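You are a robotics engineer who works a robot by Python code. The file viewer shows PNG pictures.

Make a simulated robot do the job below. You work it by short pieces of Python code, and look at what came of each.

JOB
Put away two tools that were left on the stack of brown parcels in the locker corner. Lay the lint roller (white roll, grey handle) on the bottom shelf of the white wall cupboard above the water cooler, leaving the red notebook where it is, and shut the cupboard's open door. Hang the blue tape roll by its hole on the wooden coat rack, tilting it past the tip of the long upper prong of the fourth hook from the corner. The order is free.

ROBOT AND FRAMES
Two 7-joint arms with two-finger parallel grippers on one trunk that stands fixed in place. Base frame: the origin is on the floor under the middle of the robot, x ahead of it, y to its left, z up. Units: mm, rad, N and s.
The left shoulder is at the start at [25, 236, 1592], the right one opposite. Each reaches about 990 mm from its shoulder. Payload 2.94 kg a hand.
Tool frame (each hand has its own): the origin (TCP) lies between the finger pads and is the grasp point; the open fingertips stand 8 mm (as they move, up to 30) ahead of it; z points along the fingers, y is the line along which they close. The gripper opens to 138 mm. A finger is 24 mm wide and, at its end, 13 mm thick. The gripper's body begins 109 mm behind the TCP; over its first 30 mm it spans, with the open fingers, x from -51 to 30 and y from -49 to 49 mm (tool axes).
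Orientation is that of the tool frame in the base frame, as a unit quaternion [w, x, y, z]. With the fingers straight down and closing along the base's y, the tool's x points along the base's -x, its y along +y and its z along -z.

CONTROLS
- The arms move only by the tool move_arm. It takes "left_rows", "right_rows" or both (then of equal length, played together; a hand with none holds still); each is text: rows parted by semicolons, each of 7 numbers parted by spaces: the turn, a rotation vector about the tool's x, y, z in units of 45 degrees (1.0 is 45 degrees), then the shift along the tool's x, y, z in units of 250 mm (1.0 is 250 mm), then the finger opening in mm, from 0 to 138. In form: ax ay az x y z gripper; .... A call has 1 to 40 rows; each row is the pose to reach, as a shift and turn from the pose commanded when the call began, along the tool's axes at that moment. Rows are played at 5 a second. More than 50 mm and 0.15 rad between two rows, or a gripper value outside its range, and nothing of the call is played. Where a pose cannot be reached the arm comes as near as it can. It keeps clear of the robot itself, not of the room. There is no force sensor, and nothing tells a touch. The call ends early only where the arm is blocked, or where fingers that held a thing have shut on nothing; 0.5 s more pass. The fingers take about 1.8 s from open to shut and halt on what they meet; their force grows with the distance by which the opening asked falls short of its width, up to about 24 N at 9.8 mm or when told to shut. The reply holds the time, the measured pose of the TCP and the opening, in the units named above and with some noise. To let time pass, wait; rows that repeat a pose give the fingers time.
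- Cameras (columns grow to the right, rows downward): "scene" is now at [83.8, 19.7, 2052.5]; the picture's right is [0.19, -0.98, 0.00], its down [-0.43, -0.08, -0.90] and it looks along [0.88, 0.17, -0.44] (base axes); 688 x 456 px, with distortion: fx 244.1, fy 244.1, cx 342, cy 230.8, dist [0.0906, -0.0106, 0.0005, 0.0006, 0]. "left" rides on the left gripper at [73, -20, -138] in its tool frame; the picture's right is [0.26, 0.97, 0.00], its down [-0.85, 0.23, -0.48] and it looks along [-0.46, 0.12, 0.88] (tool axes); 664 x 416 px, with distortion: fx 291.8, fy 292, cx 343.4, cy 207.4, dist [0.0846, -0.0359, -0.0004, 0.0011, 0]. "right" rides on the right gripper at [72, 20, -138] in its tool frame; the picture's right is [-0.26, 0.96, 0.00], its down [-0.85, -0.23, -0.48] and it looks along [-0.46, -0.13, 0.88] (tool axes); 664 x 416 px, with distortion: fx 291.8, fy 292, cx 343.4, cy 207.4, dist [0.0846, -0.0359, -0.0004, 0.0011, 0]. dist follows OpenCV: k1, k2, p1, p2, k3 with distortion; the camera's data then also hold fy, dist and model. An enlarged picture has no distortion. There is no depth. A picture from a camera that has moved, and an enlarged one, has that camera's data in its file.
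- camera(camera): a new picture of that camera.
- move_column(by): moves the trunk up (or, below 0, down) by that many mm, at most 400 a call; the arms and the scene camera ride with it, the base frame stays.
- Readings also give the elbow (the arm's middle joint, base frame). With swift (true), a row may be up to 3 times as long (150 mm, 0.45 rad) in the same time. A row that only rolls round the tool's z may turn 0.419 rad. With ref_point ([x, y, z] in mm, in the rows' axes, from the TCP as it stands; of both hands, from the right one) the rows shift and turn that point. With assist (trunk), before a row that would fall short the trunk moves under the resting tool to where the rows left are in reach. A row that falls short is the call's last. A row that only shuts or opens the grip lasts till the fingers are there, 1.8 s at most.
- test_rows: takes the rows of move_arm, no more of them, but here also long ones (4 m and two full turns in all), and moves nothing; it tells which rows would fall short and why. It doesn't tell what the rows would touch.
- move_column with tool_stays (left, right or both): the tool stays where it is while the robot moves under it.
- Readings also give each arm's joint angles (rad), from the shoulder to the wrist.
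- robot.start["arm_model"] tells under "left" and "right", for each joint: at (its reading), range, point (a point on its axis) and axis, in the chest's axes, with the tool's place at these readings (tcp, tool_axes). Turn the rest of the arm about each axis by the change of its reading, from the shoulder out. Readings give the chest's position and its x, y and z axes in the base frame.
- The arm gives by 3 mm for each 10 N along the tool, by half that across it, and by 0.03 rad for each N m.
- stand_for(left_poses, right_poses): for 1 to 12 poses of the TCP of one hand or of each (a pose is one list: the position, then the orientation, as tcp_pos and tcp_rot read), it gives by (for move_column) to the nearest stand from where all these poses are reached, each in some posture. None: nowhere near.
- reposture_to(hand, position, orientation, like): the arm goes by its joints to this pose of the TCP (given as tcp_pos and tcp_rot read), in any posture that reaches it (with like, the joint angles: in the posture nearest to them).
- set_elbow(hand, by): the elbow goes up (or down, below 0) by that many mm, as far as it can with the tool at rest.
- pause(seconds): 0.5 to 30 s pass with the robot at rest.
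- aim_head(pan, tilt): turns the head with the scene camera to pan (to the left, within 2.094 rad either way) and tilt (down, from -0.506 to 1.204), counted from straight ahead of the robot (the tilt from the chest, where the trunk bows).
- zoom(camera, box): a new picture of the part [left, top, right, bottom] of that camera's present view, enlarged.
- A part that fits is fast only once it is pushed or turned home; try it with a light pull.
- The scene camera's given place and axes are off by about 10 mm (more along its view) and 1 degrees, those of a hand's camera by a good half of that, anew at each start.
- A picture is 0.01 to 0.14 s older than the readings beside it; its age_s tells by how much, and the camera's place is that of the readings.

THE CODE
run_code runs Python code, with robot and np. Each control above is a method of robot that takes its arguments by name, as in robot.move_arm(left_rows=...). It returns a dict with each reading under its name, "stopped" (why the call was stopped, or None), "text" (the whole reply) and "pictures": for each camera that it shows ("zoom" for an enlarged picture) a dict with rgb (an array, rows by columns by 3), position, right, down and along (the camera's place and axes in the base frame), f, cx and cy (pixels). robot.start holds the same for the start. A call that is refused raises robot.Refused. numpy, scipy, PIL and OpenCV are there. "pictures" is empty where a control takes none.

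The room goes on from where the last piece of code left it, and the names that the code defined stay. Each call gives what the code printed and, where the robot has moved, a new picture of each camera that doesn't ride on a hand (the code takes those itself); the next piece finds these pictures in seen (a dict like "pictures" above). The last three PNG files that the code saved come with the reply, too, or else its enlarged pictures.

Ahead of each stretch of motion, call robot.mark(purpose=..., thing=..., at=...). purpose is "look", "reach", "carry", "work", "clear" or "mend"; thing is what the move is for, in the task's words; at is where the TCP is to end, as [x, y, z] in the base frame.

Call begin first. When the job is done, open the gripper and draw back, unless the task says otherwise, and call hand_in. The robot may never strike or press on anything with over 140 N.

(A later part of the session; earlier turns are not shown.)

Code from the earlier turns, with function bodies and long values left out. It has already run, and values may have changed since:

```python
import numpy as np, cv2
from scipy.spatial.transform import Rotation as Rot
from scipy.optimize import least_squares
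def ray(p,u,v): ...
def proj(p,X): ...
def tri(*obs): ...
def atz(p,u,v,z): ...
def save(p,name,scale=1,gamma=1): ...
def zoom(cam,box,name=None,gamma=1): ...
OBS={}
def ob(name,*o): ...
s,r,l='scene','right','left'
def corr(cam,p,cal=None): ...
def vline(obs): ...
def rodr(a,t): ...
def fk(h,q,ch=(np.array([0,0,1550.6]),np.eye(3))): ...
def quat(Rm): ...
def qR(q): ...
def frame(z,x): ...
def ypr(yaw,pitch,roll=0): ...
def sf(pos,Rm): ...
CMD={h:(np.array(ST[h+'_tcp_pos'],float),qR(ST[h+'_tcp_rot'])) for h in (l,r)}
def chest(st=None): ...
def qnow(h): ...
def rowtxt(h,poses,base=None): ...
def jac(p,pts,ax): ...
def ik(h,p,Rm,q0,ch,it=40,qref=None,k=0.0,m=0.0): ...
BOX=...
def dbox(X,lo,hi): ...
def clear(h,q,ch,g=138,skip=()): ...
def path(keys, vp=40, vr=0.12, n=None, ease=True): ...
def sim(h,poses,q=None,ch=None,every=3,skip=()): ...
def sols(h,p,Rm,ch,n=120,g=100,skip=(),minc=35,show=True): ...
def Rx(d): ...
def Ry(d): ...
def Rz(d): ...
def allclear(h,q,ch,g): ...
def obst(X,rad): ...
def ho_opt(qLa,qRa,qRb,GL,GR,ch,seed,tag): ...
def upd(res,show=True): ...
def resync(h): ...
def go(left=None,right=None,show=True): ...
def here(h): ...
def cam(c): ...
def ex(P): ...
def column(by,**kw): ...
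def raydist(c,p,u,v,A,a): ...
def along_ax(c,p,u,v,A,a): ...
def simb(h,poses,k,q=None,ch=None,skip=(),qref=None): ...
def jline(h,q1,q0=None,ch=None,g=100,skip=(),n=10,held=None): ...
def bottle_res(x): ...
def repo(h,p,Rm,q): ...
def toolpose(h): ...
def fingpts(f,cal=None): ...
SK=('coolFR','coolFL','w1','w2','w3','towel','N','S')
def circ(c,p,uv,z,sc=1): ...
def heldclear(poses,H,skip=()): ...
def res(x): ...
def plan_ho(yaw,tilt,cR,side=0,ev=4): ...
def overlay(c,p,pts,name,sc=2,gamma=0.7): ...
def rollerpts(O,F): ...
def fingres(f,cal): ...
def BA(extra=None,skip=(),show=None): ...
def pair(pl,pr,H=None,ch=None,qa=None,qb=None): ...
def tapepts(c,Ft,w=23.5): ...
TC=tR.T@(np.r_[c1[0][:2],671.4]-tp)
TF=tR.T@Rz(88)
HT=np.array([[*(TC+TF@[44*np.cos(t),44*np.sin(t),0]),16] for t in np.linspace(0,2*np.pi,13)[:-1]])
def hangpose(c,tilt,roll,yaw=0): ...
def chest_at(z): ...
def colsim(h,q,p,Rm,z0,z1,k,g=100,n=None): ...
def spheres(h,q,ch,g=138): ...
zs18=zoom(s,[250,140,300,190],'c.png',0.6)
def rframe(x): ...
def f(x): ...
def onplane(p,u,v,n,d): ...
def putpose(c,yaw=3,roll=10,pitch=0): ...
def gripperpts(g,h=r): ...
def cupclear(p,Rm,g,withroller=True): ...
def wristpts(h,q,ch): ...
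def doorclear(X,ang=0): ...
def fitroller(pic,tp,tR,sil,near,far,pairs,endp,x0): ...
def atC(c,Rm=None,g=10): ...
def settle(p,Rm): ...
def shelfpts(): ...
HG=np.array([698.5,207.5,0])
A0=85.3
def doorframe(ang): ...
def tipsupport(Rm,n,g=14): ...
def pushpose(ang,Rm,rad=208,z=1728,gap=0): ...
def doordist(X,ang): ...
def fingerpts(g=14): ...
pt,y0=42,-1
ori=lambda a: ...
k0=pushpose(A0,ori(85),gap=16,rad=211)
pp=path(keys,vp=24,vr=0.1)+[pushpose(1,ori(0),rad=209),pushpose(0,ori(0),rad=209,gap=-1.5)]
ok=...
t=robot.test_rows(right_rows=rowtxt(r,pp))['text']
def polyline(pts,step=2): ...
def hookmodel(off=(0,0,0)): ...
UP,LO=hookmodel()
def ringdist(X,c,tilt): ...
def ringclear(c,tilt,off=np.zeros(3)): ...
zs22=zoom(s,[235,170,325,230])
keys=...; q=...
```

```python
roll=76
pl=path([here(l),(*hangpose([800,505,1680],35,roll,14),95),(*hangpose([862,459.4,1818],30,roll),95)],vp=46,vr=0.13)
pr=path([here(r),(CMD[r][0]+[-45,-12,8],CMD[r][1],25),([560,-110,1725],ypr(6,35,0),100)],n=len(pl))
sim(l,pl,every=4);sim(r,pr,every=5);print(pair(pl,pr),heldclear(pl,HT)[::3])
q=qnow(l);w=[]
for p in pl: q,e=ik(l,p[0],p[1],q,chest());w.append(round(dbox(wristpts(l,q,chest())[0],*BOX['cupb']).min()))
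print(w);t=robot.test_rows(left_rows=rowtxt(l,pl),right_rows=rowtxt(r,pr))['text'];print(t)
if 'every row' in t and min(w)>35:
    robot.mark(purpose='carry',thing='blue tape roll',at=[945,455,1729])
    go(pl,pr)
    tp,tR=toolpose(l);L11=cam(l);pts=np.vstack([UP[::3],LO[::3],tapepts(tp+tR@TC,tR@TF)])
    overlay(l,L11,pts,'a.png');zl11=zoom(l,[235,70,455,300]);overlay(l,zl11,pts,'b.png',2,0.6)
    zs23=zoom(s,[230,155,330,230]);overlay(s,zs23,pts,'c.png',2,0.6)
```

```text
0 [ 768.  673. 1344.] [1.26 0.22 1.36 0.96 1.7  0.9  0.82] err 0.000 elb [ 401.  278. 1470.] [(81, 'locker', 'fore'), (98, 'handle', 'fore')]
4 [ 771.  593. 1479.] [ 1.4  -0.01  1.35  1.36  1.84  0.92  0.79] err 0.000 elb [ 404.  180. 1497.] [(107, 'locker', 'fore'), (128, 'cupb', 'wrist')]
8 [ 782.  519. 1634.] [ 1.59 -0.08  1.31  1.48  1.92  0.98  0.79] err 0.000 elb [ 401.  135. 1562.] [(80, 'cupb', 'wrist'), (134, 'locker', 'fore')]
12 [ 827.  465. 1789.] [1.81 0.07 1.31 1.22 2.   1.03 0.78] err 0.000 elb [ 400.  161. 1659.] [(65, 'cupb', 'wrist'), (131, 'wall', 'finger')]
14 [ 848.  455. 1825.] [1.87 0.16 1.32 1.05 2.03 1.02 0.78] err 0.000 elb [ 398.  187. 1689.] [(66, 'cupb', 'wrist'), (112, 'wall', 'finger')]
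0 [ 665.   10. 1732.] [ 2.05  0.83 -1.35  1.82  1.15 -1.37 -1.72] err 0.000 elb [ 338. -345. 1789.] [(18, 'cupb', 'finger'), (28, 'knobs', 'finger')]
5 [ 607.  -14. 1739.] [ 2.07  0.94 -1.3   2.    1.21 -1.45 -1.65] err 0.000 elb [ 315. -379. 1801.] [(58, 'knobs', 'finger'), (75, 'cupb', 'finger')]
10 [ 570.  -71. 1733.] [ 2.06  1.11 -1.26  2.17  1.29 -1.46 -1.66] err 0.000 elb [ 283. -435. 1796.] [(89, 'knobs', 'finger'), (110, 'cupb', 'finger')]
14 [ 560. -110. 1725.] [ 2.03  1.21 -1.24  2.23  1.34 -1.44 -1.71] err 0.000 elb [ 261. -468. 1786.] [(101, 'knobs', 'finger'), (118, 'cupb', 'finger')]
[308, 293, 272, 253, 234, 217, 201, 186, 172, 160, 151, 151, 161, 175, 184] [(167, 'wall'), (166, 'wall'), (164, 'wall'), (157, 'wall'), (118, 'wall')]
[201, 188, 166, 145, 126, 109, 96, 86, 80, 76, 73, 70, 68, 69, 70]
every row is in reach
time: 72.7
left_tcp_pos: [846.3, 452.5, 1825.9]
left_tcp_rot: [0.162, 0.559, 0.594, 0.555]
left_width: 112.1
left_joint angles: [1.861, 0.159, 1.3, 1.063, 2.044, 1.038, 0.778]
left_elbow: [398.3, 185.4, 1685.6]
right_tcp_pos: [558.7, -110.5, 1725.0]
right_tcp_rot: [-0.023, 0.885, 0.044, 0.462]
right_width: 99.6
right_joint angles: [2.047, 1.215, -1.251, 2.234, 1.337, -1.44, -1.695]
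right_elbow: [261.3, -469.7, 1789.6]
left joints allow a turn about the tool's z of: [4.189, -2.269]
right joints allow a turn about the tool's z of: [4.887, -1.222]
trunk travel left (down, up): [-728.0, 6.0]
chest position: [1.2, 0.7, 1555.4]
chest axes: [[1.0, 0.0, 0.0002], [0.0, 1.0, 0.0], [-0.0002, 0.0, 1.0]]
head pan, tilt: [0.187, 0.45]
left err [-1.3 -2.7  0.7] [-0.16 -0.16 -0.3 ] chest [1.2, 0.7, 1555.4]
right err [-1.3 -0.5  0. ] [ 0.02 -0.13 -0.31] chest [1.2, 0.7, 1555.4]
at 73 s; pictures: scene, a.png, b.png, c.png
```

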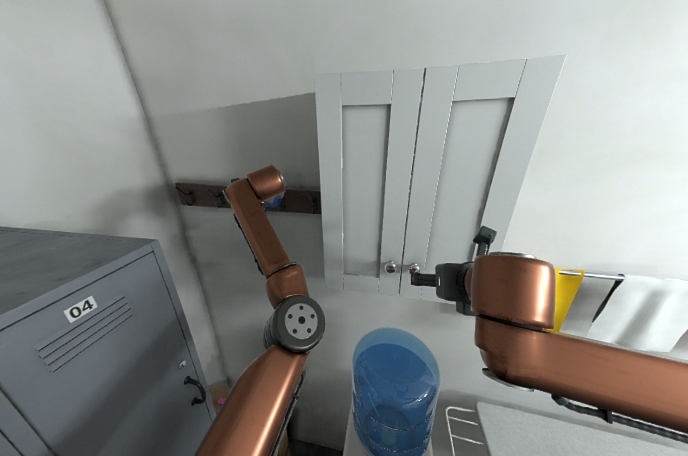

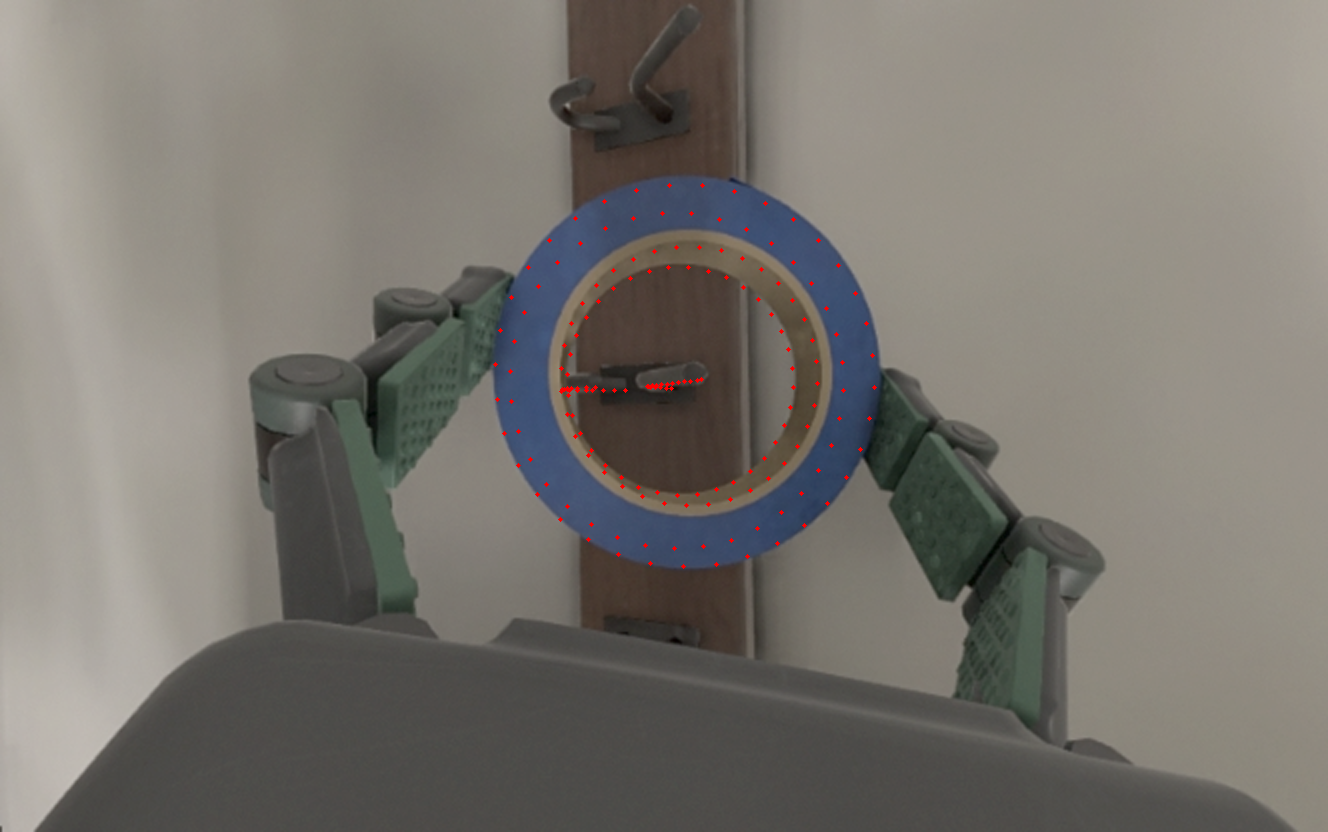

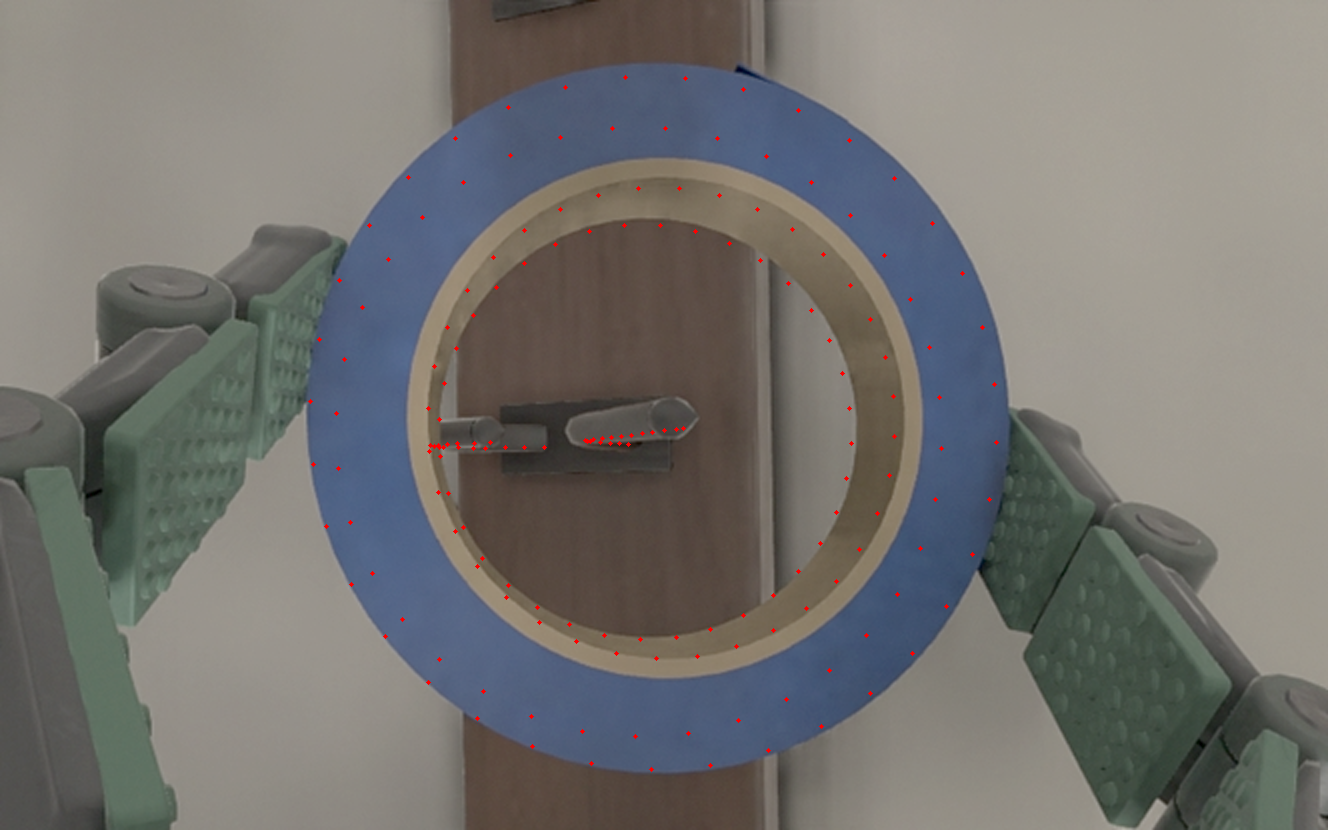

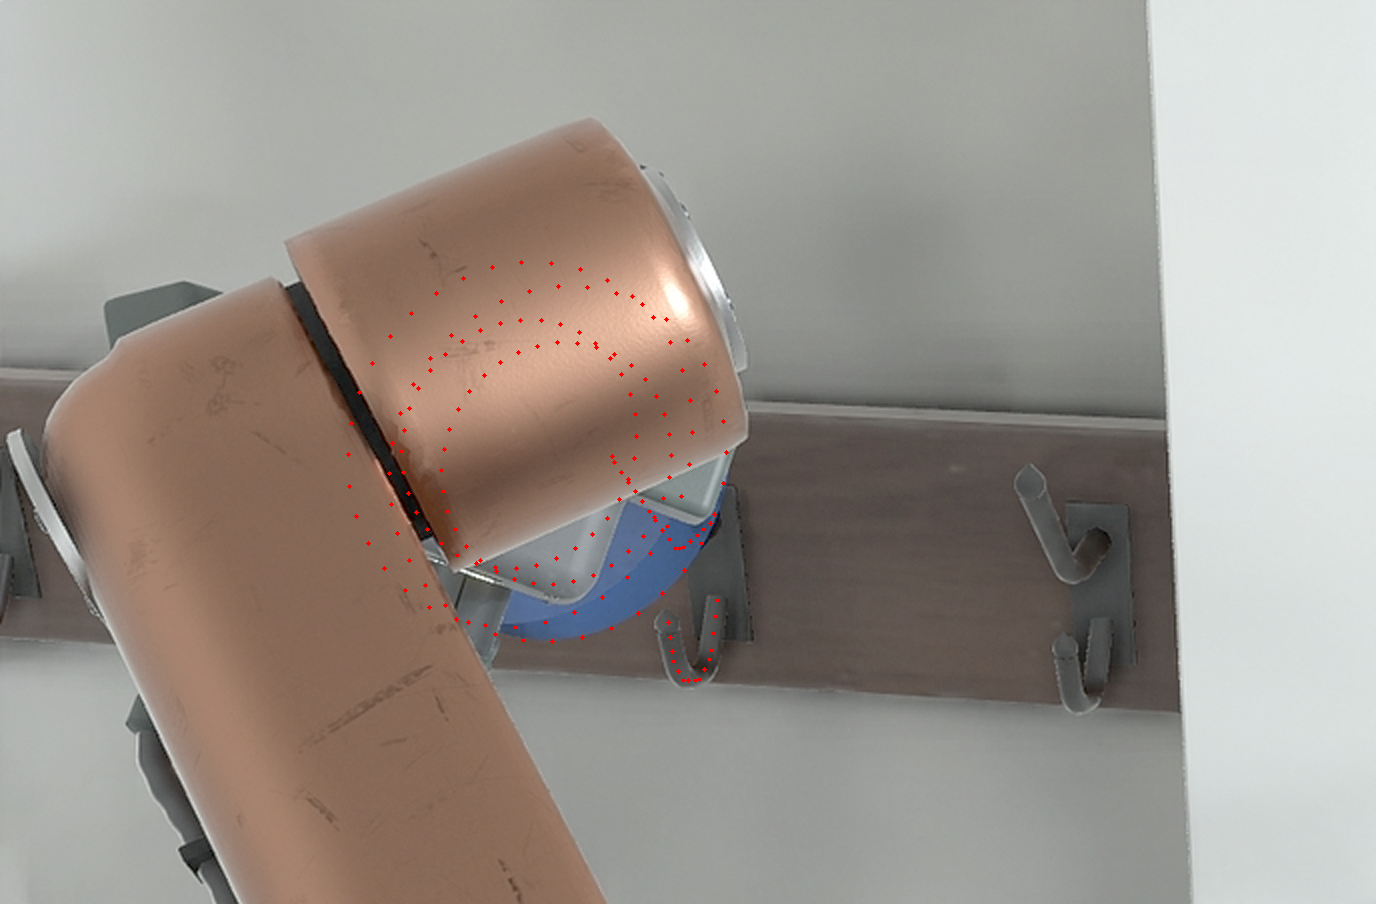

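```python
ob('tip4',(l,zl11,675/2,419/2),(s,zs22,598/2,357/2));ob('pl4',(l,zl11,502/2,473/2),(s,zs22,771/2,578/2));ob('pl4t',(l,zl11,669/2,470/2),(s,zs22,750/2,385/2));ob('ltip4',(l,zl11,487/2,431/2),(s,zs22,666/2,560/2))
ob('tip3',(l,L11,687/2,19/2));ob('pl3',(l,zl11,494/2,21/2))
P=BA(ex,SK,('tip4','pl4','pl4t','ltip4','tip3','pl3'))
def ringfit(pic,near_o,near_i,far_i,c0,F0):
    def f(x):
        c=c0+x[:3];a=(F0@Rot.from_rotvec([x[3],x[4],0]).as_matrix())[:,2];out=[]
        for pts,R_,h in ((near_o,56.2,11.8),(near_i,x[5],11.8),(far_i,x[5],-x[6]+11.8)):
            for u,v in pts:
                X=onplane(corr(l,pic),u/2-.25,v/2-.25,a,(c+h*a)@a);out.append(np.linalg.norm(X-c-h*a)-R_)
        return out
    so=least_squares(f,[0,0,0,0,0,38,23.6]);print(so.x[:3],np.degrees(so.x[3:5]),so.x[5:],np.abs(so.fun).max());return so.x
x=ringfit(zl11,[(658,63),(1009,418),(658,773),(307,418),(906,167),(410,669)],[(666,178),(904,418),(666,658),(428,418)],[(648,218),(857,427),(648,637),(440,427)],tp+tR@TC,tR@TF)
for x_ in (915,922,928,934,940,946,952,957,961):
    best=max(((min(min(ringclear([x_,459.4,z],tl)[:2]),ringclear([x_,459.4,z],tl)[2]+2),tl,z) for tl in range(0,36,2) for z in range(int(1725+(945-x_)*0.5),int(1745+(961-x_)*1.15))))
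    print(x_,best,ringclear([x_,459.4,best[2]],best[1]))
```

```text
scene [ 1.21 -1.11  0.16] [  1.    7.2 -24.1] sd [0.07 0.08 0.05] [1.2 1.3 1.1]
right [-0.4  -0.18  0.21] [-2.5 -4.3 -2.5] sd [0.07 0.06 0.08] [0.5 0.5 1.3]
left [-0.62  0.13  0.34] [-2.5  6.7 -7.5] sd [0.06 0.06 0.15] [0.5 0.5 1.3]
tip3 [ 912.2  599.2 1800.8] sd [4.  2.9 1.4] [0.1 0.2 0.3]
tip4 [ 914.4  460.8 1800.8] sd [1.9 0.9 0.9] [0.1 0.5 0.3 0.4 0.4 0.4]
pl3 [ 978.1  590.6 1718.8] sd [3.6 2.2 1.7] [0.3 0.2 0.2]
ltip4 [ 939.   461.7 1737.5] sd [2.4 1.1 1.2] [0.2 0.2 0.4 0.2 0.5]
pl4 [ 978.4  450.7 1718.3] sd [2.  0.9 1.1] [0.1 0.5 0.3 0.5 0.2]
pl4t [ 977.8  450.2 1774.5] sd [2.2 0.9 1.1] [0.3 0.4 0.4 0.7 0.3]
[-1.1   0.28  1.52] [-0.08 -0.39] [38.03 24.73] 0.147272372396273
915 (np.float64(27.5), 26, 1796) (np.float64(27.5), np.float64(28.4), np.float64(26.8))
922 (np.float64(19.9), 28, 1788) (np.float64(24.0), np.float64(19.9), np.float64(18.2))
928 (np.float64(12.7), 30, 1781) (np.float64(23.8), np.float64(13.4), np.float64(10.7))
934 (np.float64(9.0), 26, 1753) (np.float64(9.0), np.float64(9.2), np.float64(7.8))
940 (np.float64(6.6), 22, 1746) (np.float64(7.1), np.float64(6.6), np.float64(5.0))
946 (np.float64(6.0), 16, 1743) (np.float64(6.6), np.float64(6.0), np.float64(4.2))
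952 (np.float64(5.6), 10, 1740) (np.float64(5.8), np.float64(6.0), np.float64(3.6))
957 (np.float64(5.4), 4, 1739) (np.float64(5.4), np.float64(6.0), np.float64(4.3))
961 (np.float64(5.9), 0, 1739) (np.float64(5.9), np.float64(6.1), np.float64(4.2))
at 73 s; pictures: none, as the robot has not moved
```

```python
TC=TC+tR.T@np.array([-0.8,0.3,1.3]);OFF=np.array([0.5,1.3,0]);YH=460.8
pl=path([here(l)]+[(*hangpose([x_,YH+1,z],t,roll),95) for x_,z,t in ((895,1802,30),(915,1779,30),(927,1762,28))],vp=18,vr=.06)
sim(l,pl,skip=('wall',))
for p in pl:
    c=p[0]+p[1]@TC;print(c.round(1),ringclear(c,29,OFF),round(min(np.linalg.norm((p[0]+np.vstack(list(gripperpts(112,l).values()))@p[1].T)[:,None]-(np.vstack([UP,LO])+[0,dy,0])[None],axis=2).min() for dy in (-139,0,139))))
go(pl)
tp,tR=toolpose(l);pts=np.vstack([UP[::3]+OFF,LO[::3]+OFF,tapepts(tp+tR@TC,tR@TF)]);print(tp+tR@TC)
zl12=zoom(l,[235,70,455,300]);overlay(l,zl12,pts,'b.png',2,0.6)
zs24=zoom(s,[230,160,330,240]);overlay(s,zs24,pts,'c.png',2,0.6)
```

```text
0 [ 853.  456. 1823.] [1.86 0.18 1.3  1.02 2.03 1.02 0.8 ] err 0.000 elb [ 399.  193. 1688.] [(64, 'cupb', 'wrist'), (166, 'locker', 'fore')]
3 [ 892.  457. 1797.] [1.84 0.26 1.31 0.8  1.98 0.93 0.94] err 0.000 elb [ 402.  226. 1689.] [(57, 'cupb', 'wrist'), (171, 'locker', 'fore')]
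6 [ 913.  457. 1767.] [1.79 0.26 1.32 0.77 2.   0.85 0.98] err 0.000 elb [ 407.  230. 1670.] [(57, 'cupb', 'wrist'), (175, 'locker', 'fore')]
[ 866.9  460.2 1817.5] (np.float64(41.0), np.float64(83.5), np.float64(73.0)) 60
[ 877.9  461.1 1812.8] (np.float64(33.2), np.float64(71.5), np.float64(62.1)) 54
[ 893.2  461.8 1803.4] (np.float64(24.0), np.float64(53.7), np.float64(46.8)) 46
[ 906.   461.8 1790.8] (np.float64(18.5), np.float64(37.0), np.float64(34.0)) 42
[ 916.9  461.8 1776.5] (np.float64(11.7), np.float64(24.0), np.float64(23.1)) 39
[ 923.8  461.8 1766.9] (np.float64(11.3), np.float64(17.5), np.float64(16.2)) 37
[ 927.   461.8 1762. ] (np.float64(10.6), np.float64(14.4), np.float64(12.9)) 36
time: 74.6
left_tcp_pos: [910.7, 455.6, 1767.8]
left_tcp_rot: [0.17, 0.55, 0.59, 0.567]
left_width: 112.1
left_joint angles: [1.784, 0.241, 1.325, 0.81, 2.018, 0.846, 0.951]
left_elbow: [405.4, 220.8, 1667.9]
right_tcp_pos: [558.9, -110.4, 1725.0]
right_tcp_rot: [-0.023, 0.885, 0.044, 0.462]
right_width: 99.6
right_joint angles: [2.047, 1.215, -1.251, 2.232, 1.337, -1.44, -1.696]
right_elbow: [258.5, -469.0, 1785.2]
left joints allow a turn about the tool's z of: [4.363, -2.094]
trunk travel left (down, up): [-728.0, 6.0]
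chest position: [1.0, 0.9, 1555.4]
chest axes: [[1.0, 0.0, 0.0002], [0.0, 1.0, -0.0001], [-0.0002, 0.0001, 1.0]]
head pan, tilt: [0.187, 0.45]
left err [-2.5 -1.7  0.4] [ 0.24 -0.12 -0.23] chest [1.0, 0.9, 1555.4]
[ 924.56  460.04 1762.43]
at 75 s; pictures: scene, b.png, c.png
```

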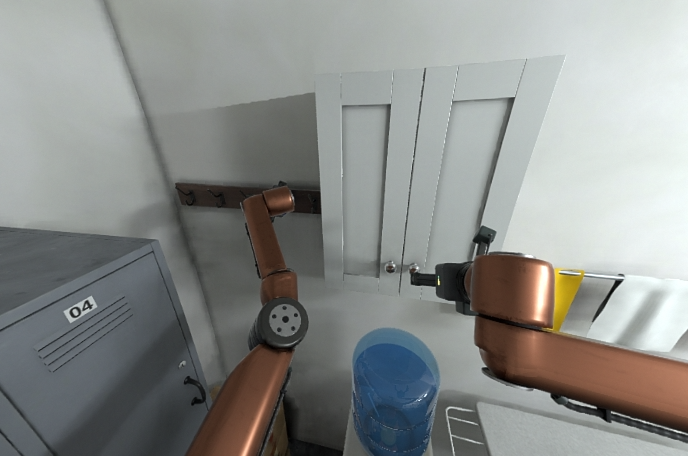

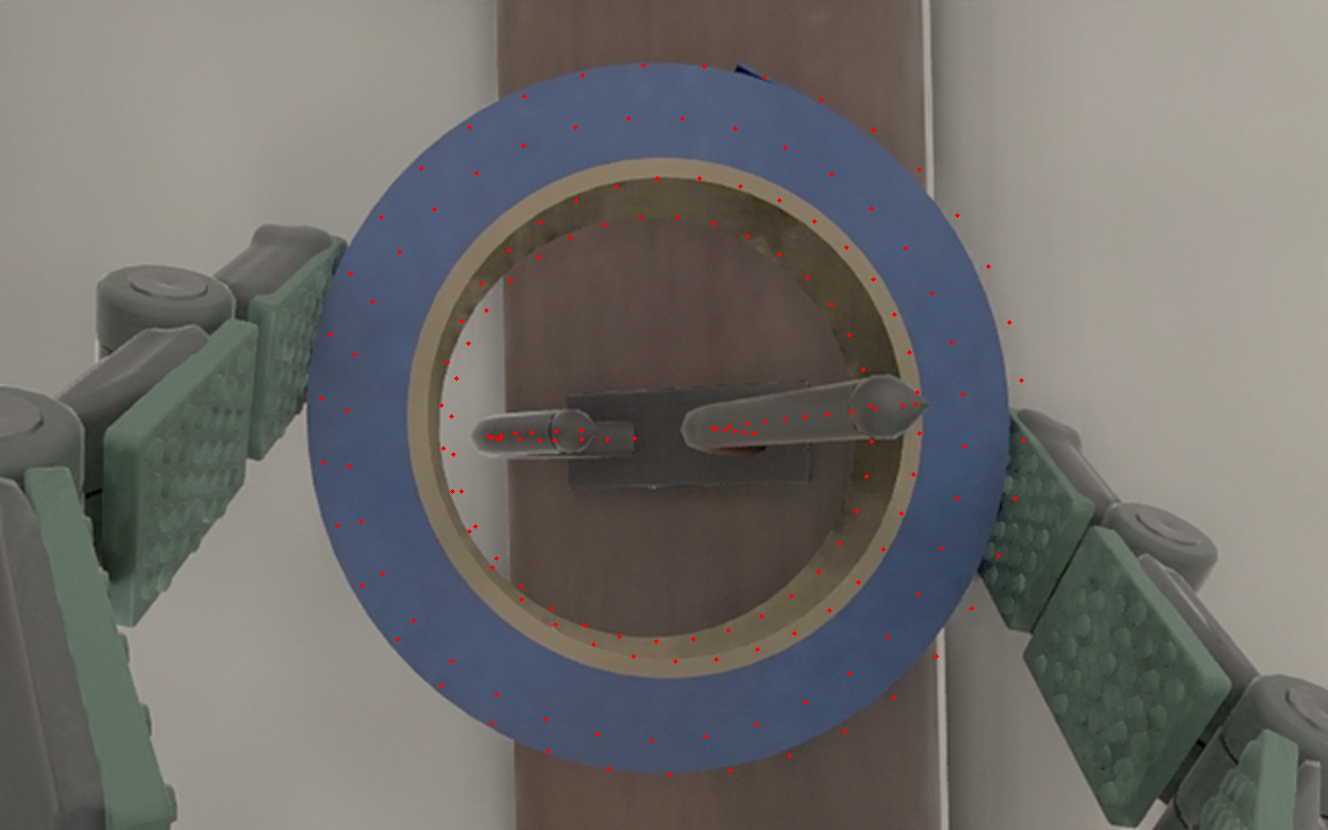

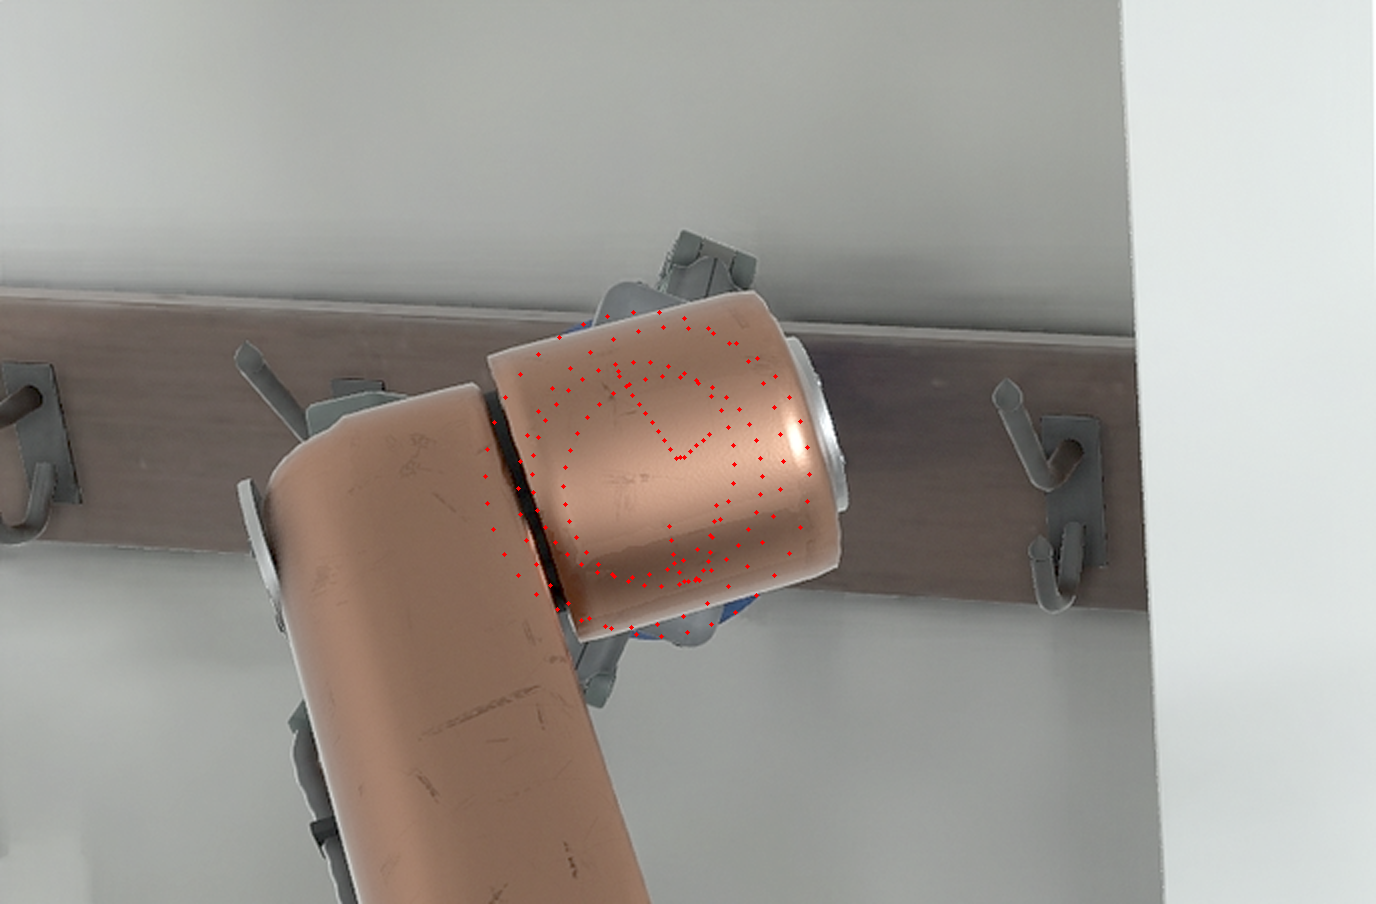

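```python
ob('tip4',(l,zl12,885/2,406/2));ob('pl4',(l,zl12,570/2,488/2));ob('pl4t',(l,zl12,808/2,481/2));ob('ltip4',(l,zl12,572/2,430/2))
P=BA(ex,SK,('tip4','pl4','pl4t','ltip4'))
x=ringfit(zl12,[(658,63),(1009,418),(658,773),(307,418),(906,167),(410,669)],[(666,178),(904,418),(666,658),(428,418)],[(648,218),(857,427),(648,637),(440,427)],tp+tR@TC,tR@TF)
cr=tp+tR@TC+x[:3];es=[]
for n in ('tip4','pl4','pl4t','ltip4'):
    c,p,u,v=OBS[n][-1];o,d=ray(corr(c,p),u,v);e=o-P[n];es.append(e-(e@d)*d)
print('ring',cr,'hook shift in this picture',np.mean(es,0),'ring rel',cr-np.mean(es,0),'cmd',CMD[l][0]+CMD[l][1]@TC)
err=cr-np.mean(es,0)-(CMD[l][0]+CMD[l][1]@TC);print(err)
OFF=np.array([P['pl4'][0]-977.7,P['tip4'][1]-459.4,(P['pl4'][2]-1718.2+P['tip4'][2]-1800.8)/2]);print(OFF)
KEY=((934,1753,25),(940,1747,20),(946,1743,14),(952,1740,8),(958,1738,3),(961.5,1735,0.5),(962,1729,0))
pl=path([here(l)]+[(*hangpose(np.array([x_,459.4,z])+OFF-0.8*err,t,roll),95) for x_,z,t in KEY],vp=7,vr=.055)
sim(l,pl,skip=('wall',))
for p in pl:
    c=p[0]+p[1]@TC+err;t=np.degrees(np.arcsin((p[1]@TF)[2,2]));print(c.round(1),round(t),[float(v) for v in ringclear(c,t,OFF)],(p[0]+gripperpts(112,l)['tip']@p[1].T)[:,0].max().round())
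print(robot.test_rows(left_rows=rowtxt(l,pl))['text'])
```

```text
scene [ 1.2  -1.07  0.19] [  0.6   7.5 -23.4] sd [0.07 0.08 0.05] [1.2 1.3 1. ]
right [-0.4  -0.18  0.22] [-2.4 -4.4 -1.9] sd [0.07 0.06 0.08] [0.5 0.5 1.2]
left [-0.63  0.11  0.37] [-2.3  6.7 -8. ] sd [0.06 0.06 0.15] [0.5 0.5 1.2]
tip4 [ 915.   460.7 1799.8] sd [1.8 0.7 0.8] [0.1 0.6 0.6 0.3 1.1 0.4 1.2]
ltip4 [ 939.1  461.2 1737. ] sd [2.1 0.8 1.1] [0.3 0.2 0.3 0.7 0.5 0.6]
pl4 [ 978.4  450.2 1717.8] sd [1.9 0.8 1. ] [0.  0.4 0.4 0.9 0.2 0.5]
pl4t [ 978.2  450.  1773.7] sd [2.  0.7 0.9] [0.2 0.6 0.5 0.7 0.4 0.7]
[ 1.    0.27 -2.45] [-0.05 -0.18] [38.03 24.73] 0.14727235776157954
ring [ 925.57  460.31 1759.99] hook shift in this picture [-0.1  -0.33 -0.49] ring rel [ 925.67  460.64 1760.48] cmd [ 927.   461.8 1762. ]
[-1.33 -1.16 -1.52]
[ 0.67  1.27 -0.7 ]
0 [ 915.  457. 1766.] [1.79 0.26 1.32 0.77 2.   0.84 0.99] err 0.000 elb [ 407.  230. 1669.] [(57, 'cupb', 'wrist'), (175, 'locker', 'fore')]
3 [ 926.  457. 1753.] [1.73 0.2  1.34 0.85 2.09 0.72 0.96] err 0.000 elb [ 412.  217. 1640.] [(57, 'cupb', 'wrist'), (180, 'locker', 'fore')]
6 [ 934.  457. 1744.] [1.65 0.15 1.35 0.93 2.25 0.54 0.92] err 0.000 elb [ 415.  207. 1605.] [(57, 'cupb', 'wrist'), (185, 'locker', 'fore')]
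9 [ 944.  457. 1738.] [1.58 0.14 1.33 0.9  2.4  0.35 0.91] err 0.000 elb [ 417.  211. 1577.] [(57, 'cupb', 'wrist'), (191, 'bottle', 'upper')]
12 [ 949.  457. 1728.] [1.54 0.14 1.31 0.87 2.47 0.27 0.92] err 0.000 elb [ 417.  217. 1562.] [(57, 'cupb', 'wrist'), (183, 'bottle', 'upper')]
[ 927.3  460.6 1759. ] 28 [8.6, 13.9, 13.8] 966.0
[ 930.4  460.5 1755.9] 27 [8.6, 11.4, 11.4] 969.0
[ 935.   460.4 1751.4] 25 [8.1, 8.7, 8.5] 971.0
[ 938.6  460.4 1747.6] 22 [6.9, 6.1, 7.3] 972.0
[ 941.8  460.4 1744.9] 19 [6.1, 5.6, 6.7] 972.0
[ 944.8  460.4 1742.9] 16 [5.4, 5.9, 6.4] 972.0
[ 947.7  460.4 1741.2] 13 [4.9, 5.8, 6.1] 972.0
[ 950.7  460.4 1739.7] 10 [4.4, 5.9, 5.9] 971.0
[ 954.   460.4 1738.5] 7 [4.3, 6.3, 5.5] 971.0
[ 957.6  460.4 1737.4] 4 [4.5, 7.0, 4.7] 972.0
[ 961.7  460.4 1734.5] 1 [3.8, 9.9, 3.5] 972.0
[ 962.3  460.4 1730.2] 0 [1.2, 14.2, 3.5] 972.0
[ 962.4  460.4 1728. ] 0 [-0.3, 16.4, 3.5] 972.0
every row is in reach
at 75 s; pictures: scene
```

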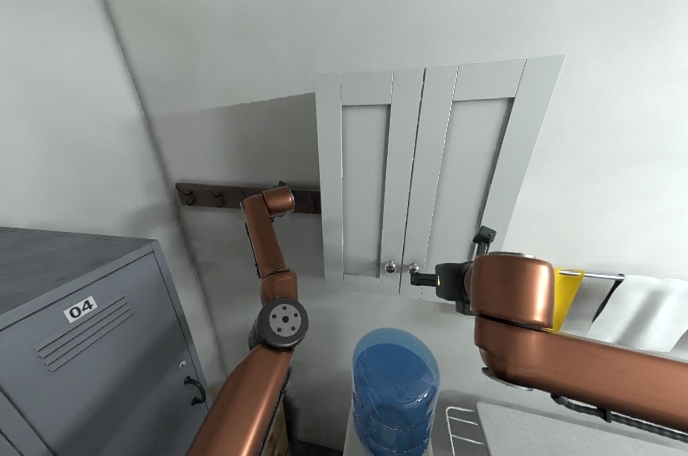

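```python
go(pl)
tp,tR=toolpose(l);pts=np.vstack([UP[::3]+OFF,LO[::3]+OFF]);print(tp+tR@TC)
zl13=zoom(l,[235,70,475,300]);overlay(l,zl13,pts,'b.png',2,0.6)
zs25=zoom(s,[230,165,330,245]);save(zs25,'c.png',2,0.6)
```

```text
time: 78.3
left_tcp_pos: [948.3, 455.9, 1728.2]
left_tcp_rot: [0.308, 0.396, 0.53, 0.683]
left_width: 112.1
left_joint angles: [1.527, 0.14, 1.295, 0.878, 2.501, 0.267, 0.908]
left_elbow: [416.4, 217.4, 1561.2]
right_tcp_pos: [558.5, -110.3, 1724.6]
right_tcp_rot: [-0.023, 0.885, 0.044, 0.462]
right_width: 99.6
right_joint angles: [2.047, 1.215, -1.251, 2.234, 1.337, -1.44, -1.695]
right_elbow: [256.5, -469.2, 1789.5]
left joints allow a turn about the tool's z of: [5.061, -2.793]
trunk travel left (down, up): [-728.0, 6.0]
chest position: [1.2, 0.8, 1555.4]
chest axes: [[1.0, 0.0, 0.0001], [0.0, 1.0, 0.0], [-0.0001, 0.0, 1.0]]
head pan, tilt: [0.187, 0.45]
left err [-0.7 -1.2  0.4] [ 0.38 -0.21 -0.15] chest [1.2, 0.8, 1555.4]
[ 963.06  460.33 1730.  ]
at 78 s; pictures: scene, b.png, c.png
```

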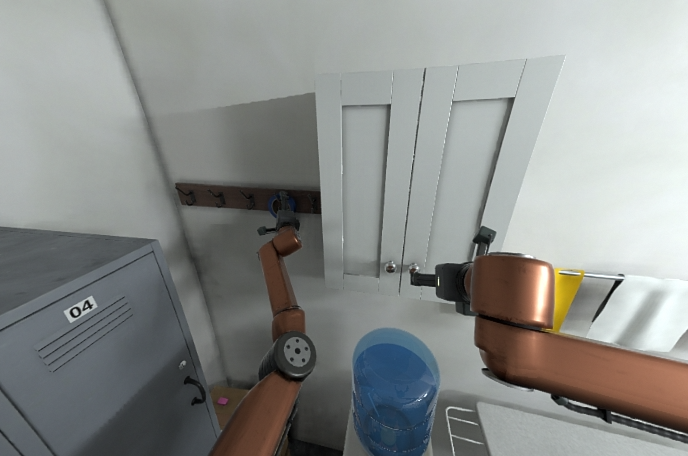

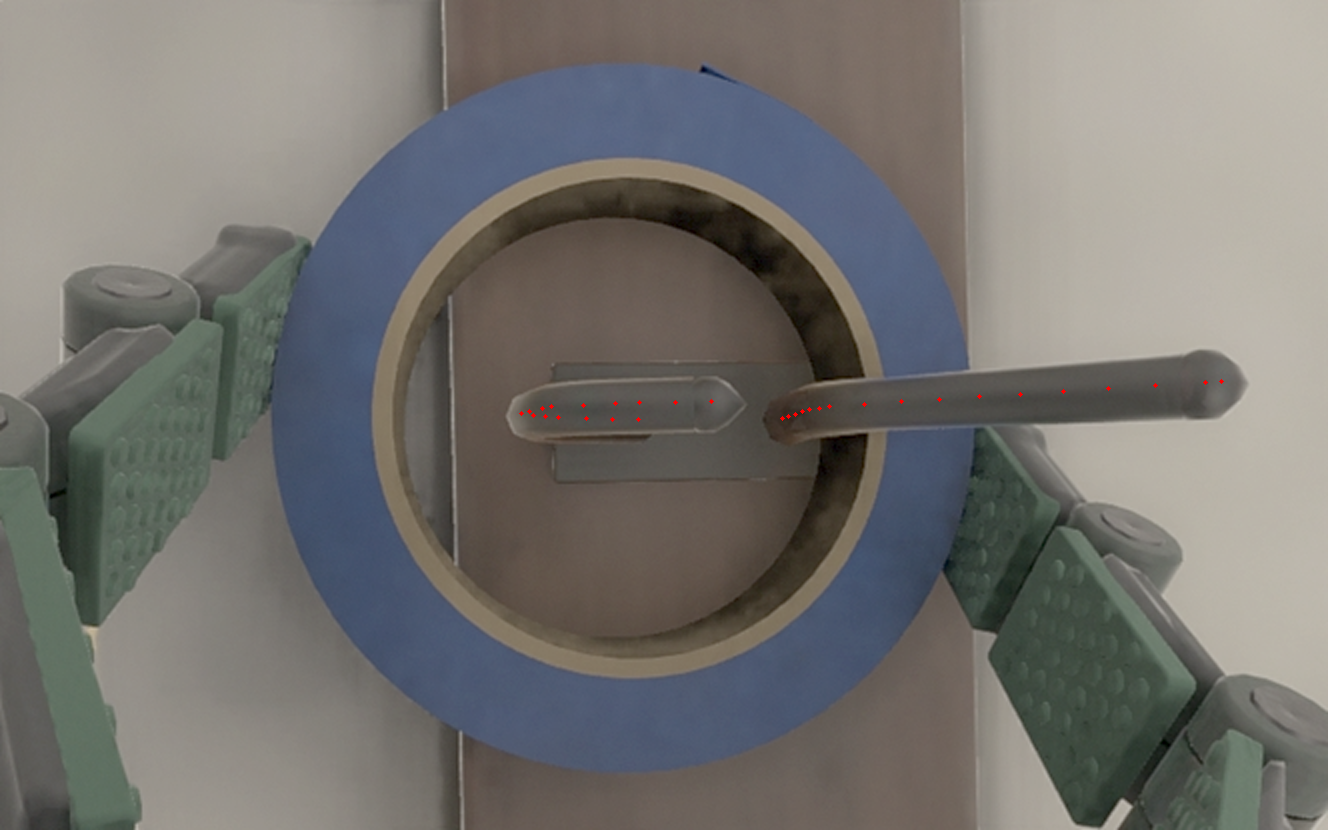

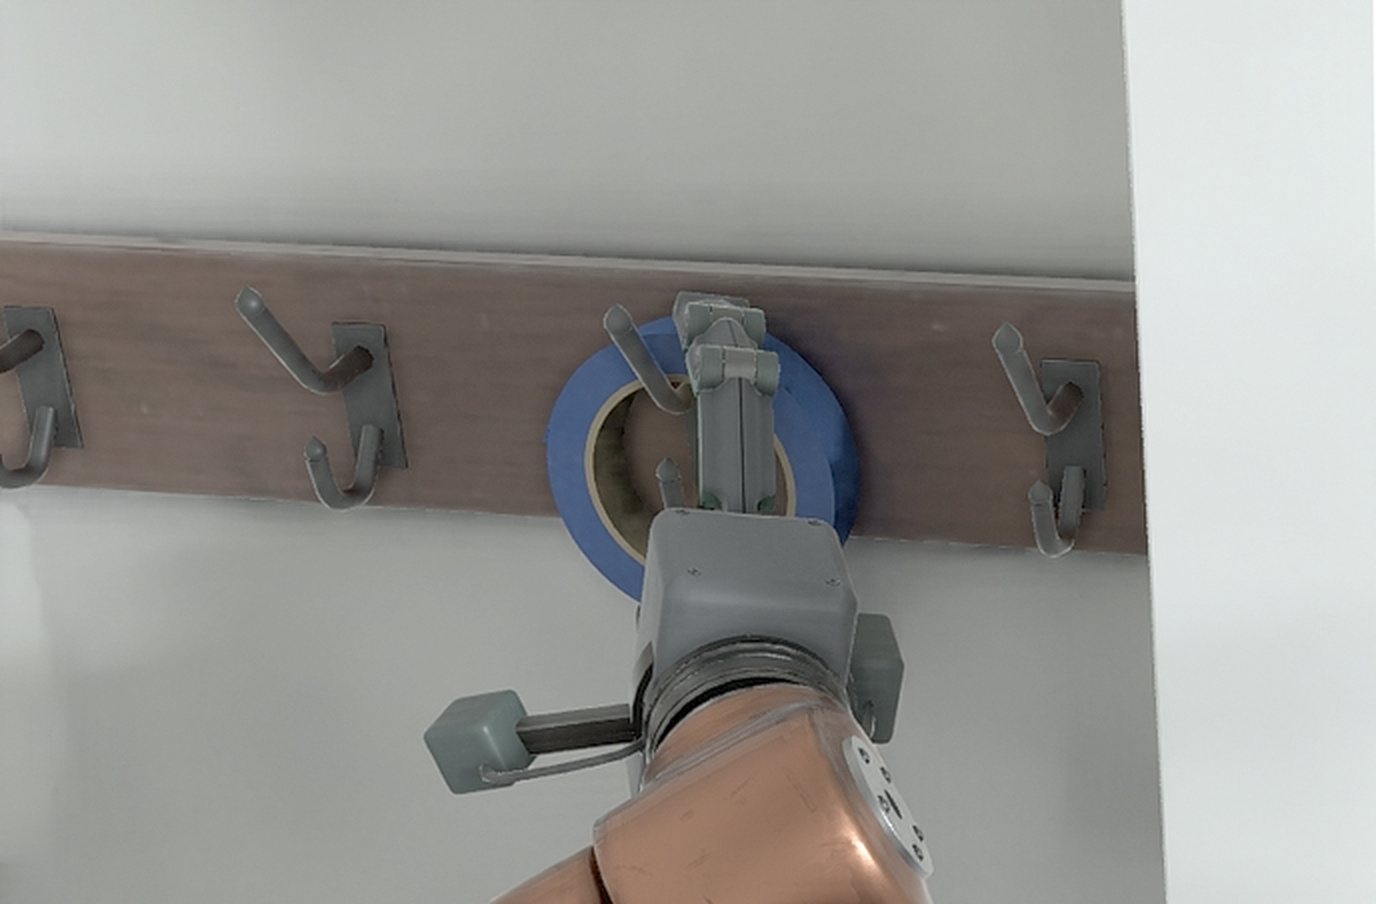

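```python
p0,Rl0,_=here(l);k1=(p0,Rl0,138)
pl=[k1]+path([k1,(p0+[-38,-11,0],Rl0,138),(p0+[-165,-8,-20],Rl0,138)],vp=32)
sim(l,pl,skip=('wall',),every=1);q=qnow(l);w=[];hk=[]
for p in pl:
    q,e=ik(l,p[0],p[1],q,chest());w.append(round(dbox(wristpts(l,q,chest())[0],*BOX['cupb']).min()))
    hk.append(round(np.linalg.norm((p[0]+np.vstack(list(gripperpts(138,l).values()))@p[1].T)[:,None]-(np.vstack([UP,LO])+OFF)[None],axis=2).min()))
dd=pair(pl,[here(r)]*len(pl));print(w,hk,dd);t=robot.test_rows(left_rows=rowtxt(l,pl))['text'];print(t)
if min(w)>30 and min(hk)>12 and min(dd)>50 and 'every row' in t:
    robot.mark(purpose='clear',thing='blue tape roll',at=pl[-1][0].round().tolist())
    go(pl)
    L12=cam(l);save(L12,'a.png',2,0.6)
    zs26=zoom(s,[165,160,335,240]);save(zs26,'b.png',2,0.6)
    R17=cam(r);save(R17,'c.png',1.5,0.9)
```

```text
0 [ 949.  457. 1728.] [1.54 0.14 1.31 0.87 2.48 0.26 0.92] err 0.000 elb [ 417.  216. 1562.] [(57, 'cupb', 'wrist'), (183, 'bottle', 'upper')]
1 [ 940.  454. 1728.] [1.52 0.11 1.28 0.94 2.53 0.3  0.89] err 0.000 elb [ 416.  207. 1552.] [(54, 'cupb', 'wrist'), (171, 'bottle', 'upper')]
2 [ 923.  448. 1728.] [1.48 0.05 1.24 1.07 2.6  0.36 0.85] err 0.000 elb [ 412.  190. 1534.] [(48, 'cupb', 'wrist'), (152, 'bottle', 'upper')]
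3 [ 895.  446. 1727.] [ 1.43 -0.01  1.19  1.23  2.69  0.45  0.79] err 0.000 elb [ 406.  174. 1512.] [(49, 'cupb', 'wrist'), (132, 'bottle', 'upper')]
4 [ 866.  446. 1725.] [ 1.39 -0.06  1.16  1.37  2.75  0.53  0.74] err 0.000 elb [ 400.  160. 1493.] [(58, 'cupb', 'wrist'), (118, 'bottle', 'upper')]
5 [ 839.  447. 1721.] [ 1.35 -0.1   1.14  1.49  2.8   0.6   0.7 ] err 0.000 elb [ 393.  149. 1475.] [(73, 'cupb', 'wrist'), (108, 'bottle', 'upper')]
6 [ 811.  448. 1715.] [ 1.31 -0.14  1.12  1.61  2.84  0.66  0.67] err 0.000 elb [ 385.  139. 1459.] [(92, 'cupb', 'wrist'), (101, 'bottle', 'upper')]
7 [ 793.  449. 1710.] [ 1.28 -0.15  1.09  1.68  2.86  0.71  0.67] err 0.000 elb [ 380.  138. 1446.] [(99, 'bottle', 'upper'), (106, 'cupb', 'wrist')]
8 [ 784.  449. 1708.] [ 1.23 -0.14  1.03  1.72  2.86  0.75  0.72] err 0.000 elb [ 377.  147. 1432.] [(102, 'bottle', 'upper'), (113, 'cupb', 'wrist')]
[55, 52, 46, 48, 57, 71, 89, 104, 110] [26, 21, 17, 26, 50, 74, 98, 115, 124] [246, 244, 242, 246, 253, 262, 272, 284, 298]
every row is in reach
time: 82.1
left_tcp_pos: [782.6, 448.8, 1708.6]
left_tcp_rot: [0.308, 0.396, 0.53, 0.683]
left_width: 137.9
left_joint angles: [1.187, -0.113, 0.976, 1.724, 2.868, 0.766, 0.775]
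left_elbow: [374.4, 161.2, 1422.8]
right_tcp_pos: [558.3, -110.2, 1724.7]
right_tcp_rot: [-0.023, 0.885, 0.044, 0.462]
right_width: 99.6
right_joint angles: [2.046, 1.215, -1.251, 2.238, 1.333, -1.44, -1.693]
right_elbow: [261.9, -471.8, 1791.4]
left joints allow a turn about the tool's z of: [4.538, -2.269]
trunk travel left (down, up): [-728.0, 6.0]
chest position: [0.1, 0.0, 1556.5]
chest axes: [[1.0, 0.0, 0.0004], [0.0, 1.0, -0.0001], [-0.0004, 0.0001, 1.0]]
head pan, tilt: [0.187, 0.45]
left err [-1.4 -0.3  0.8] [ 0.38 -0.21 -0.15] chest [0.1, 0.0, 1556.5]
at 82 s; pictures: scene, a.png, b.png, c.png
```

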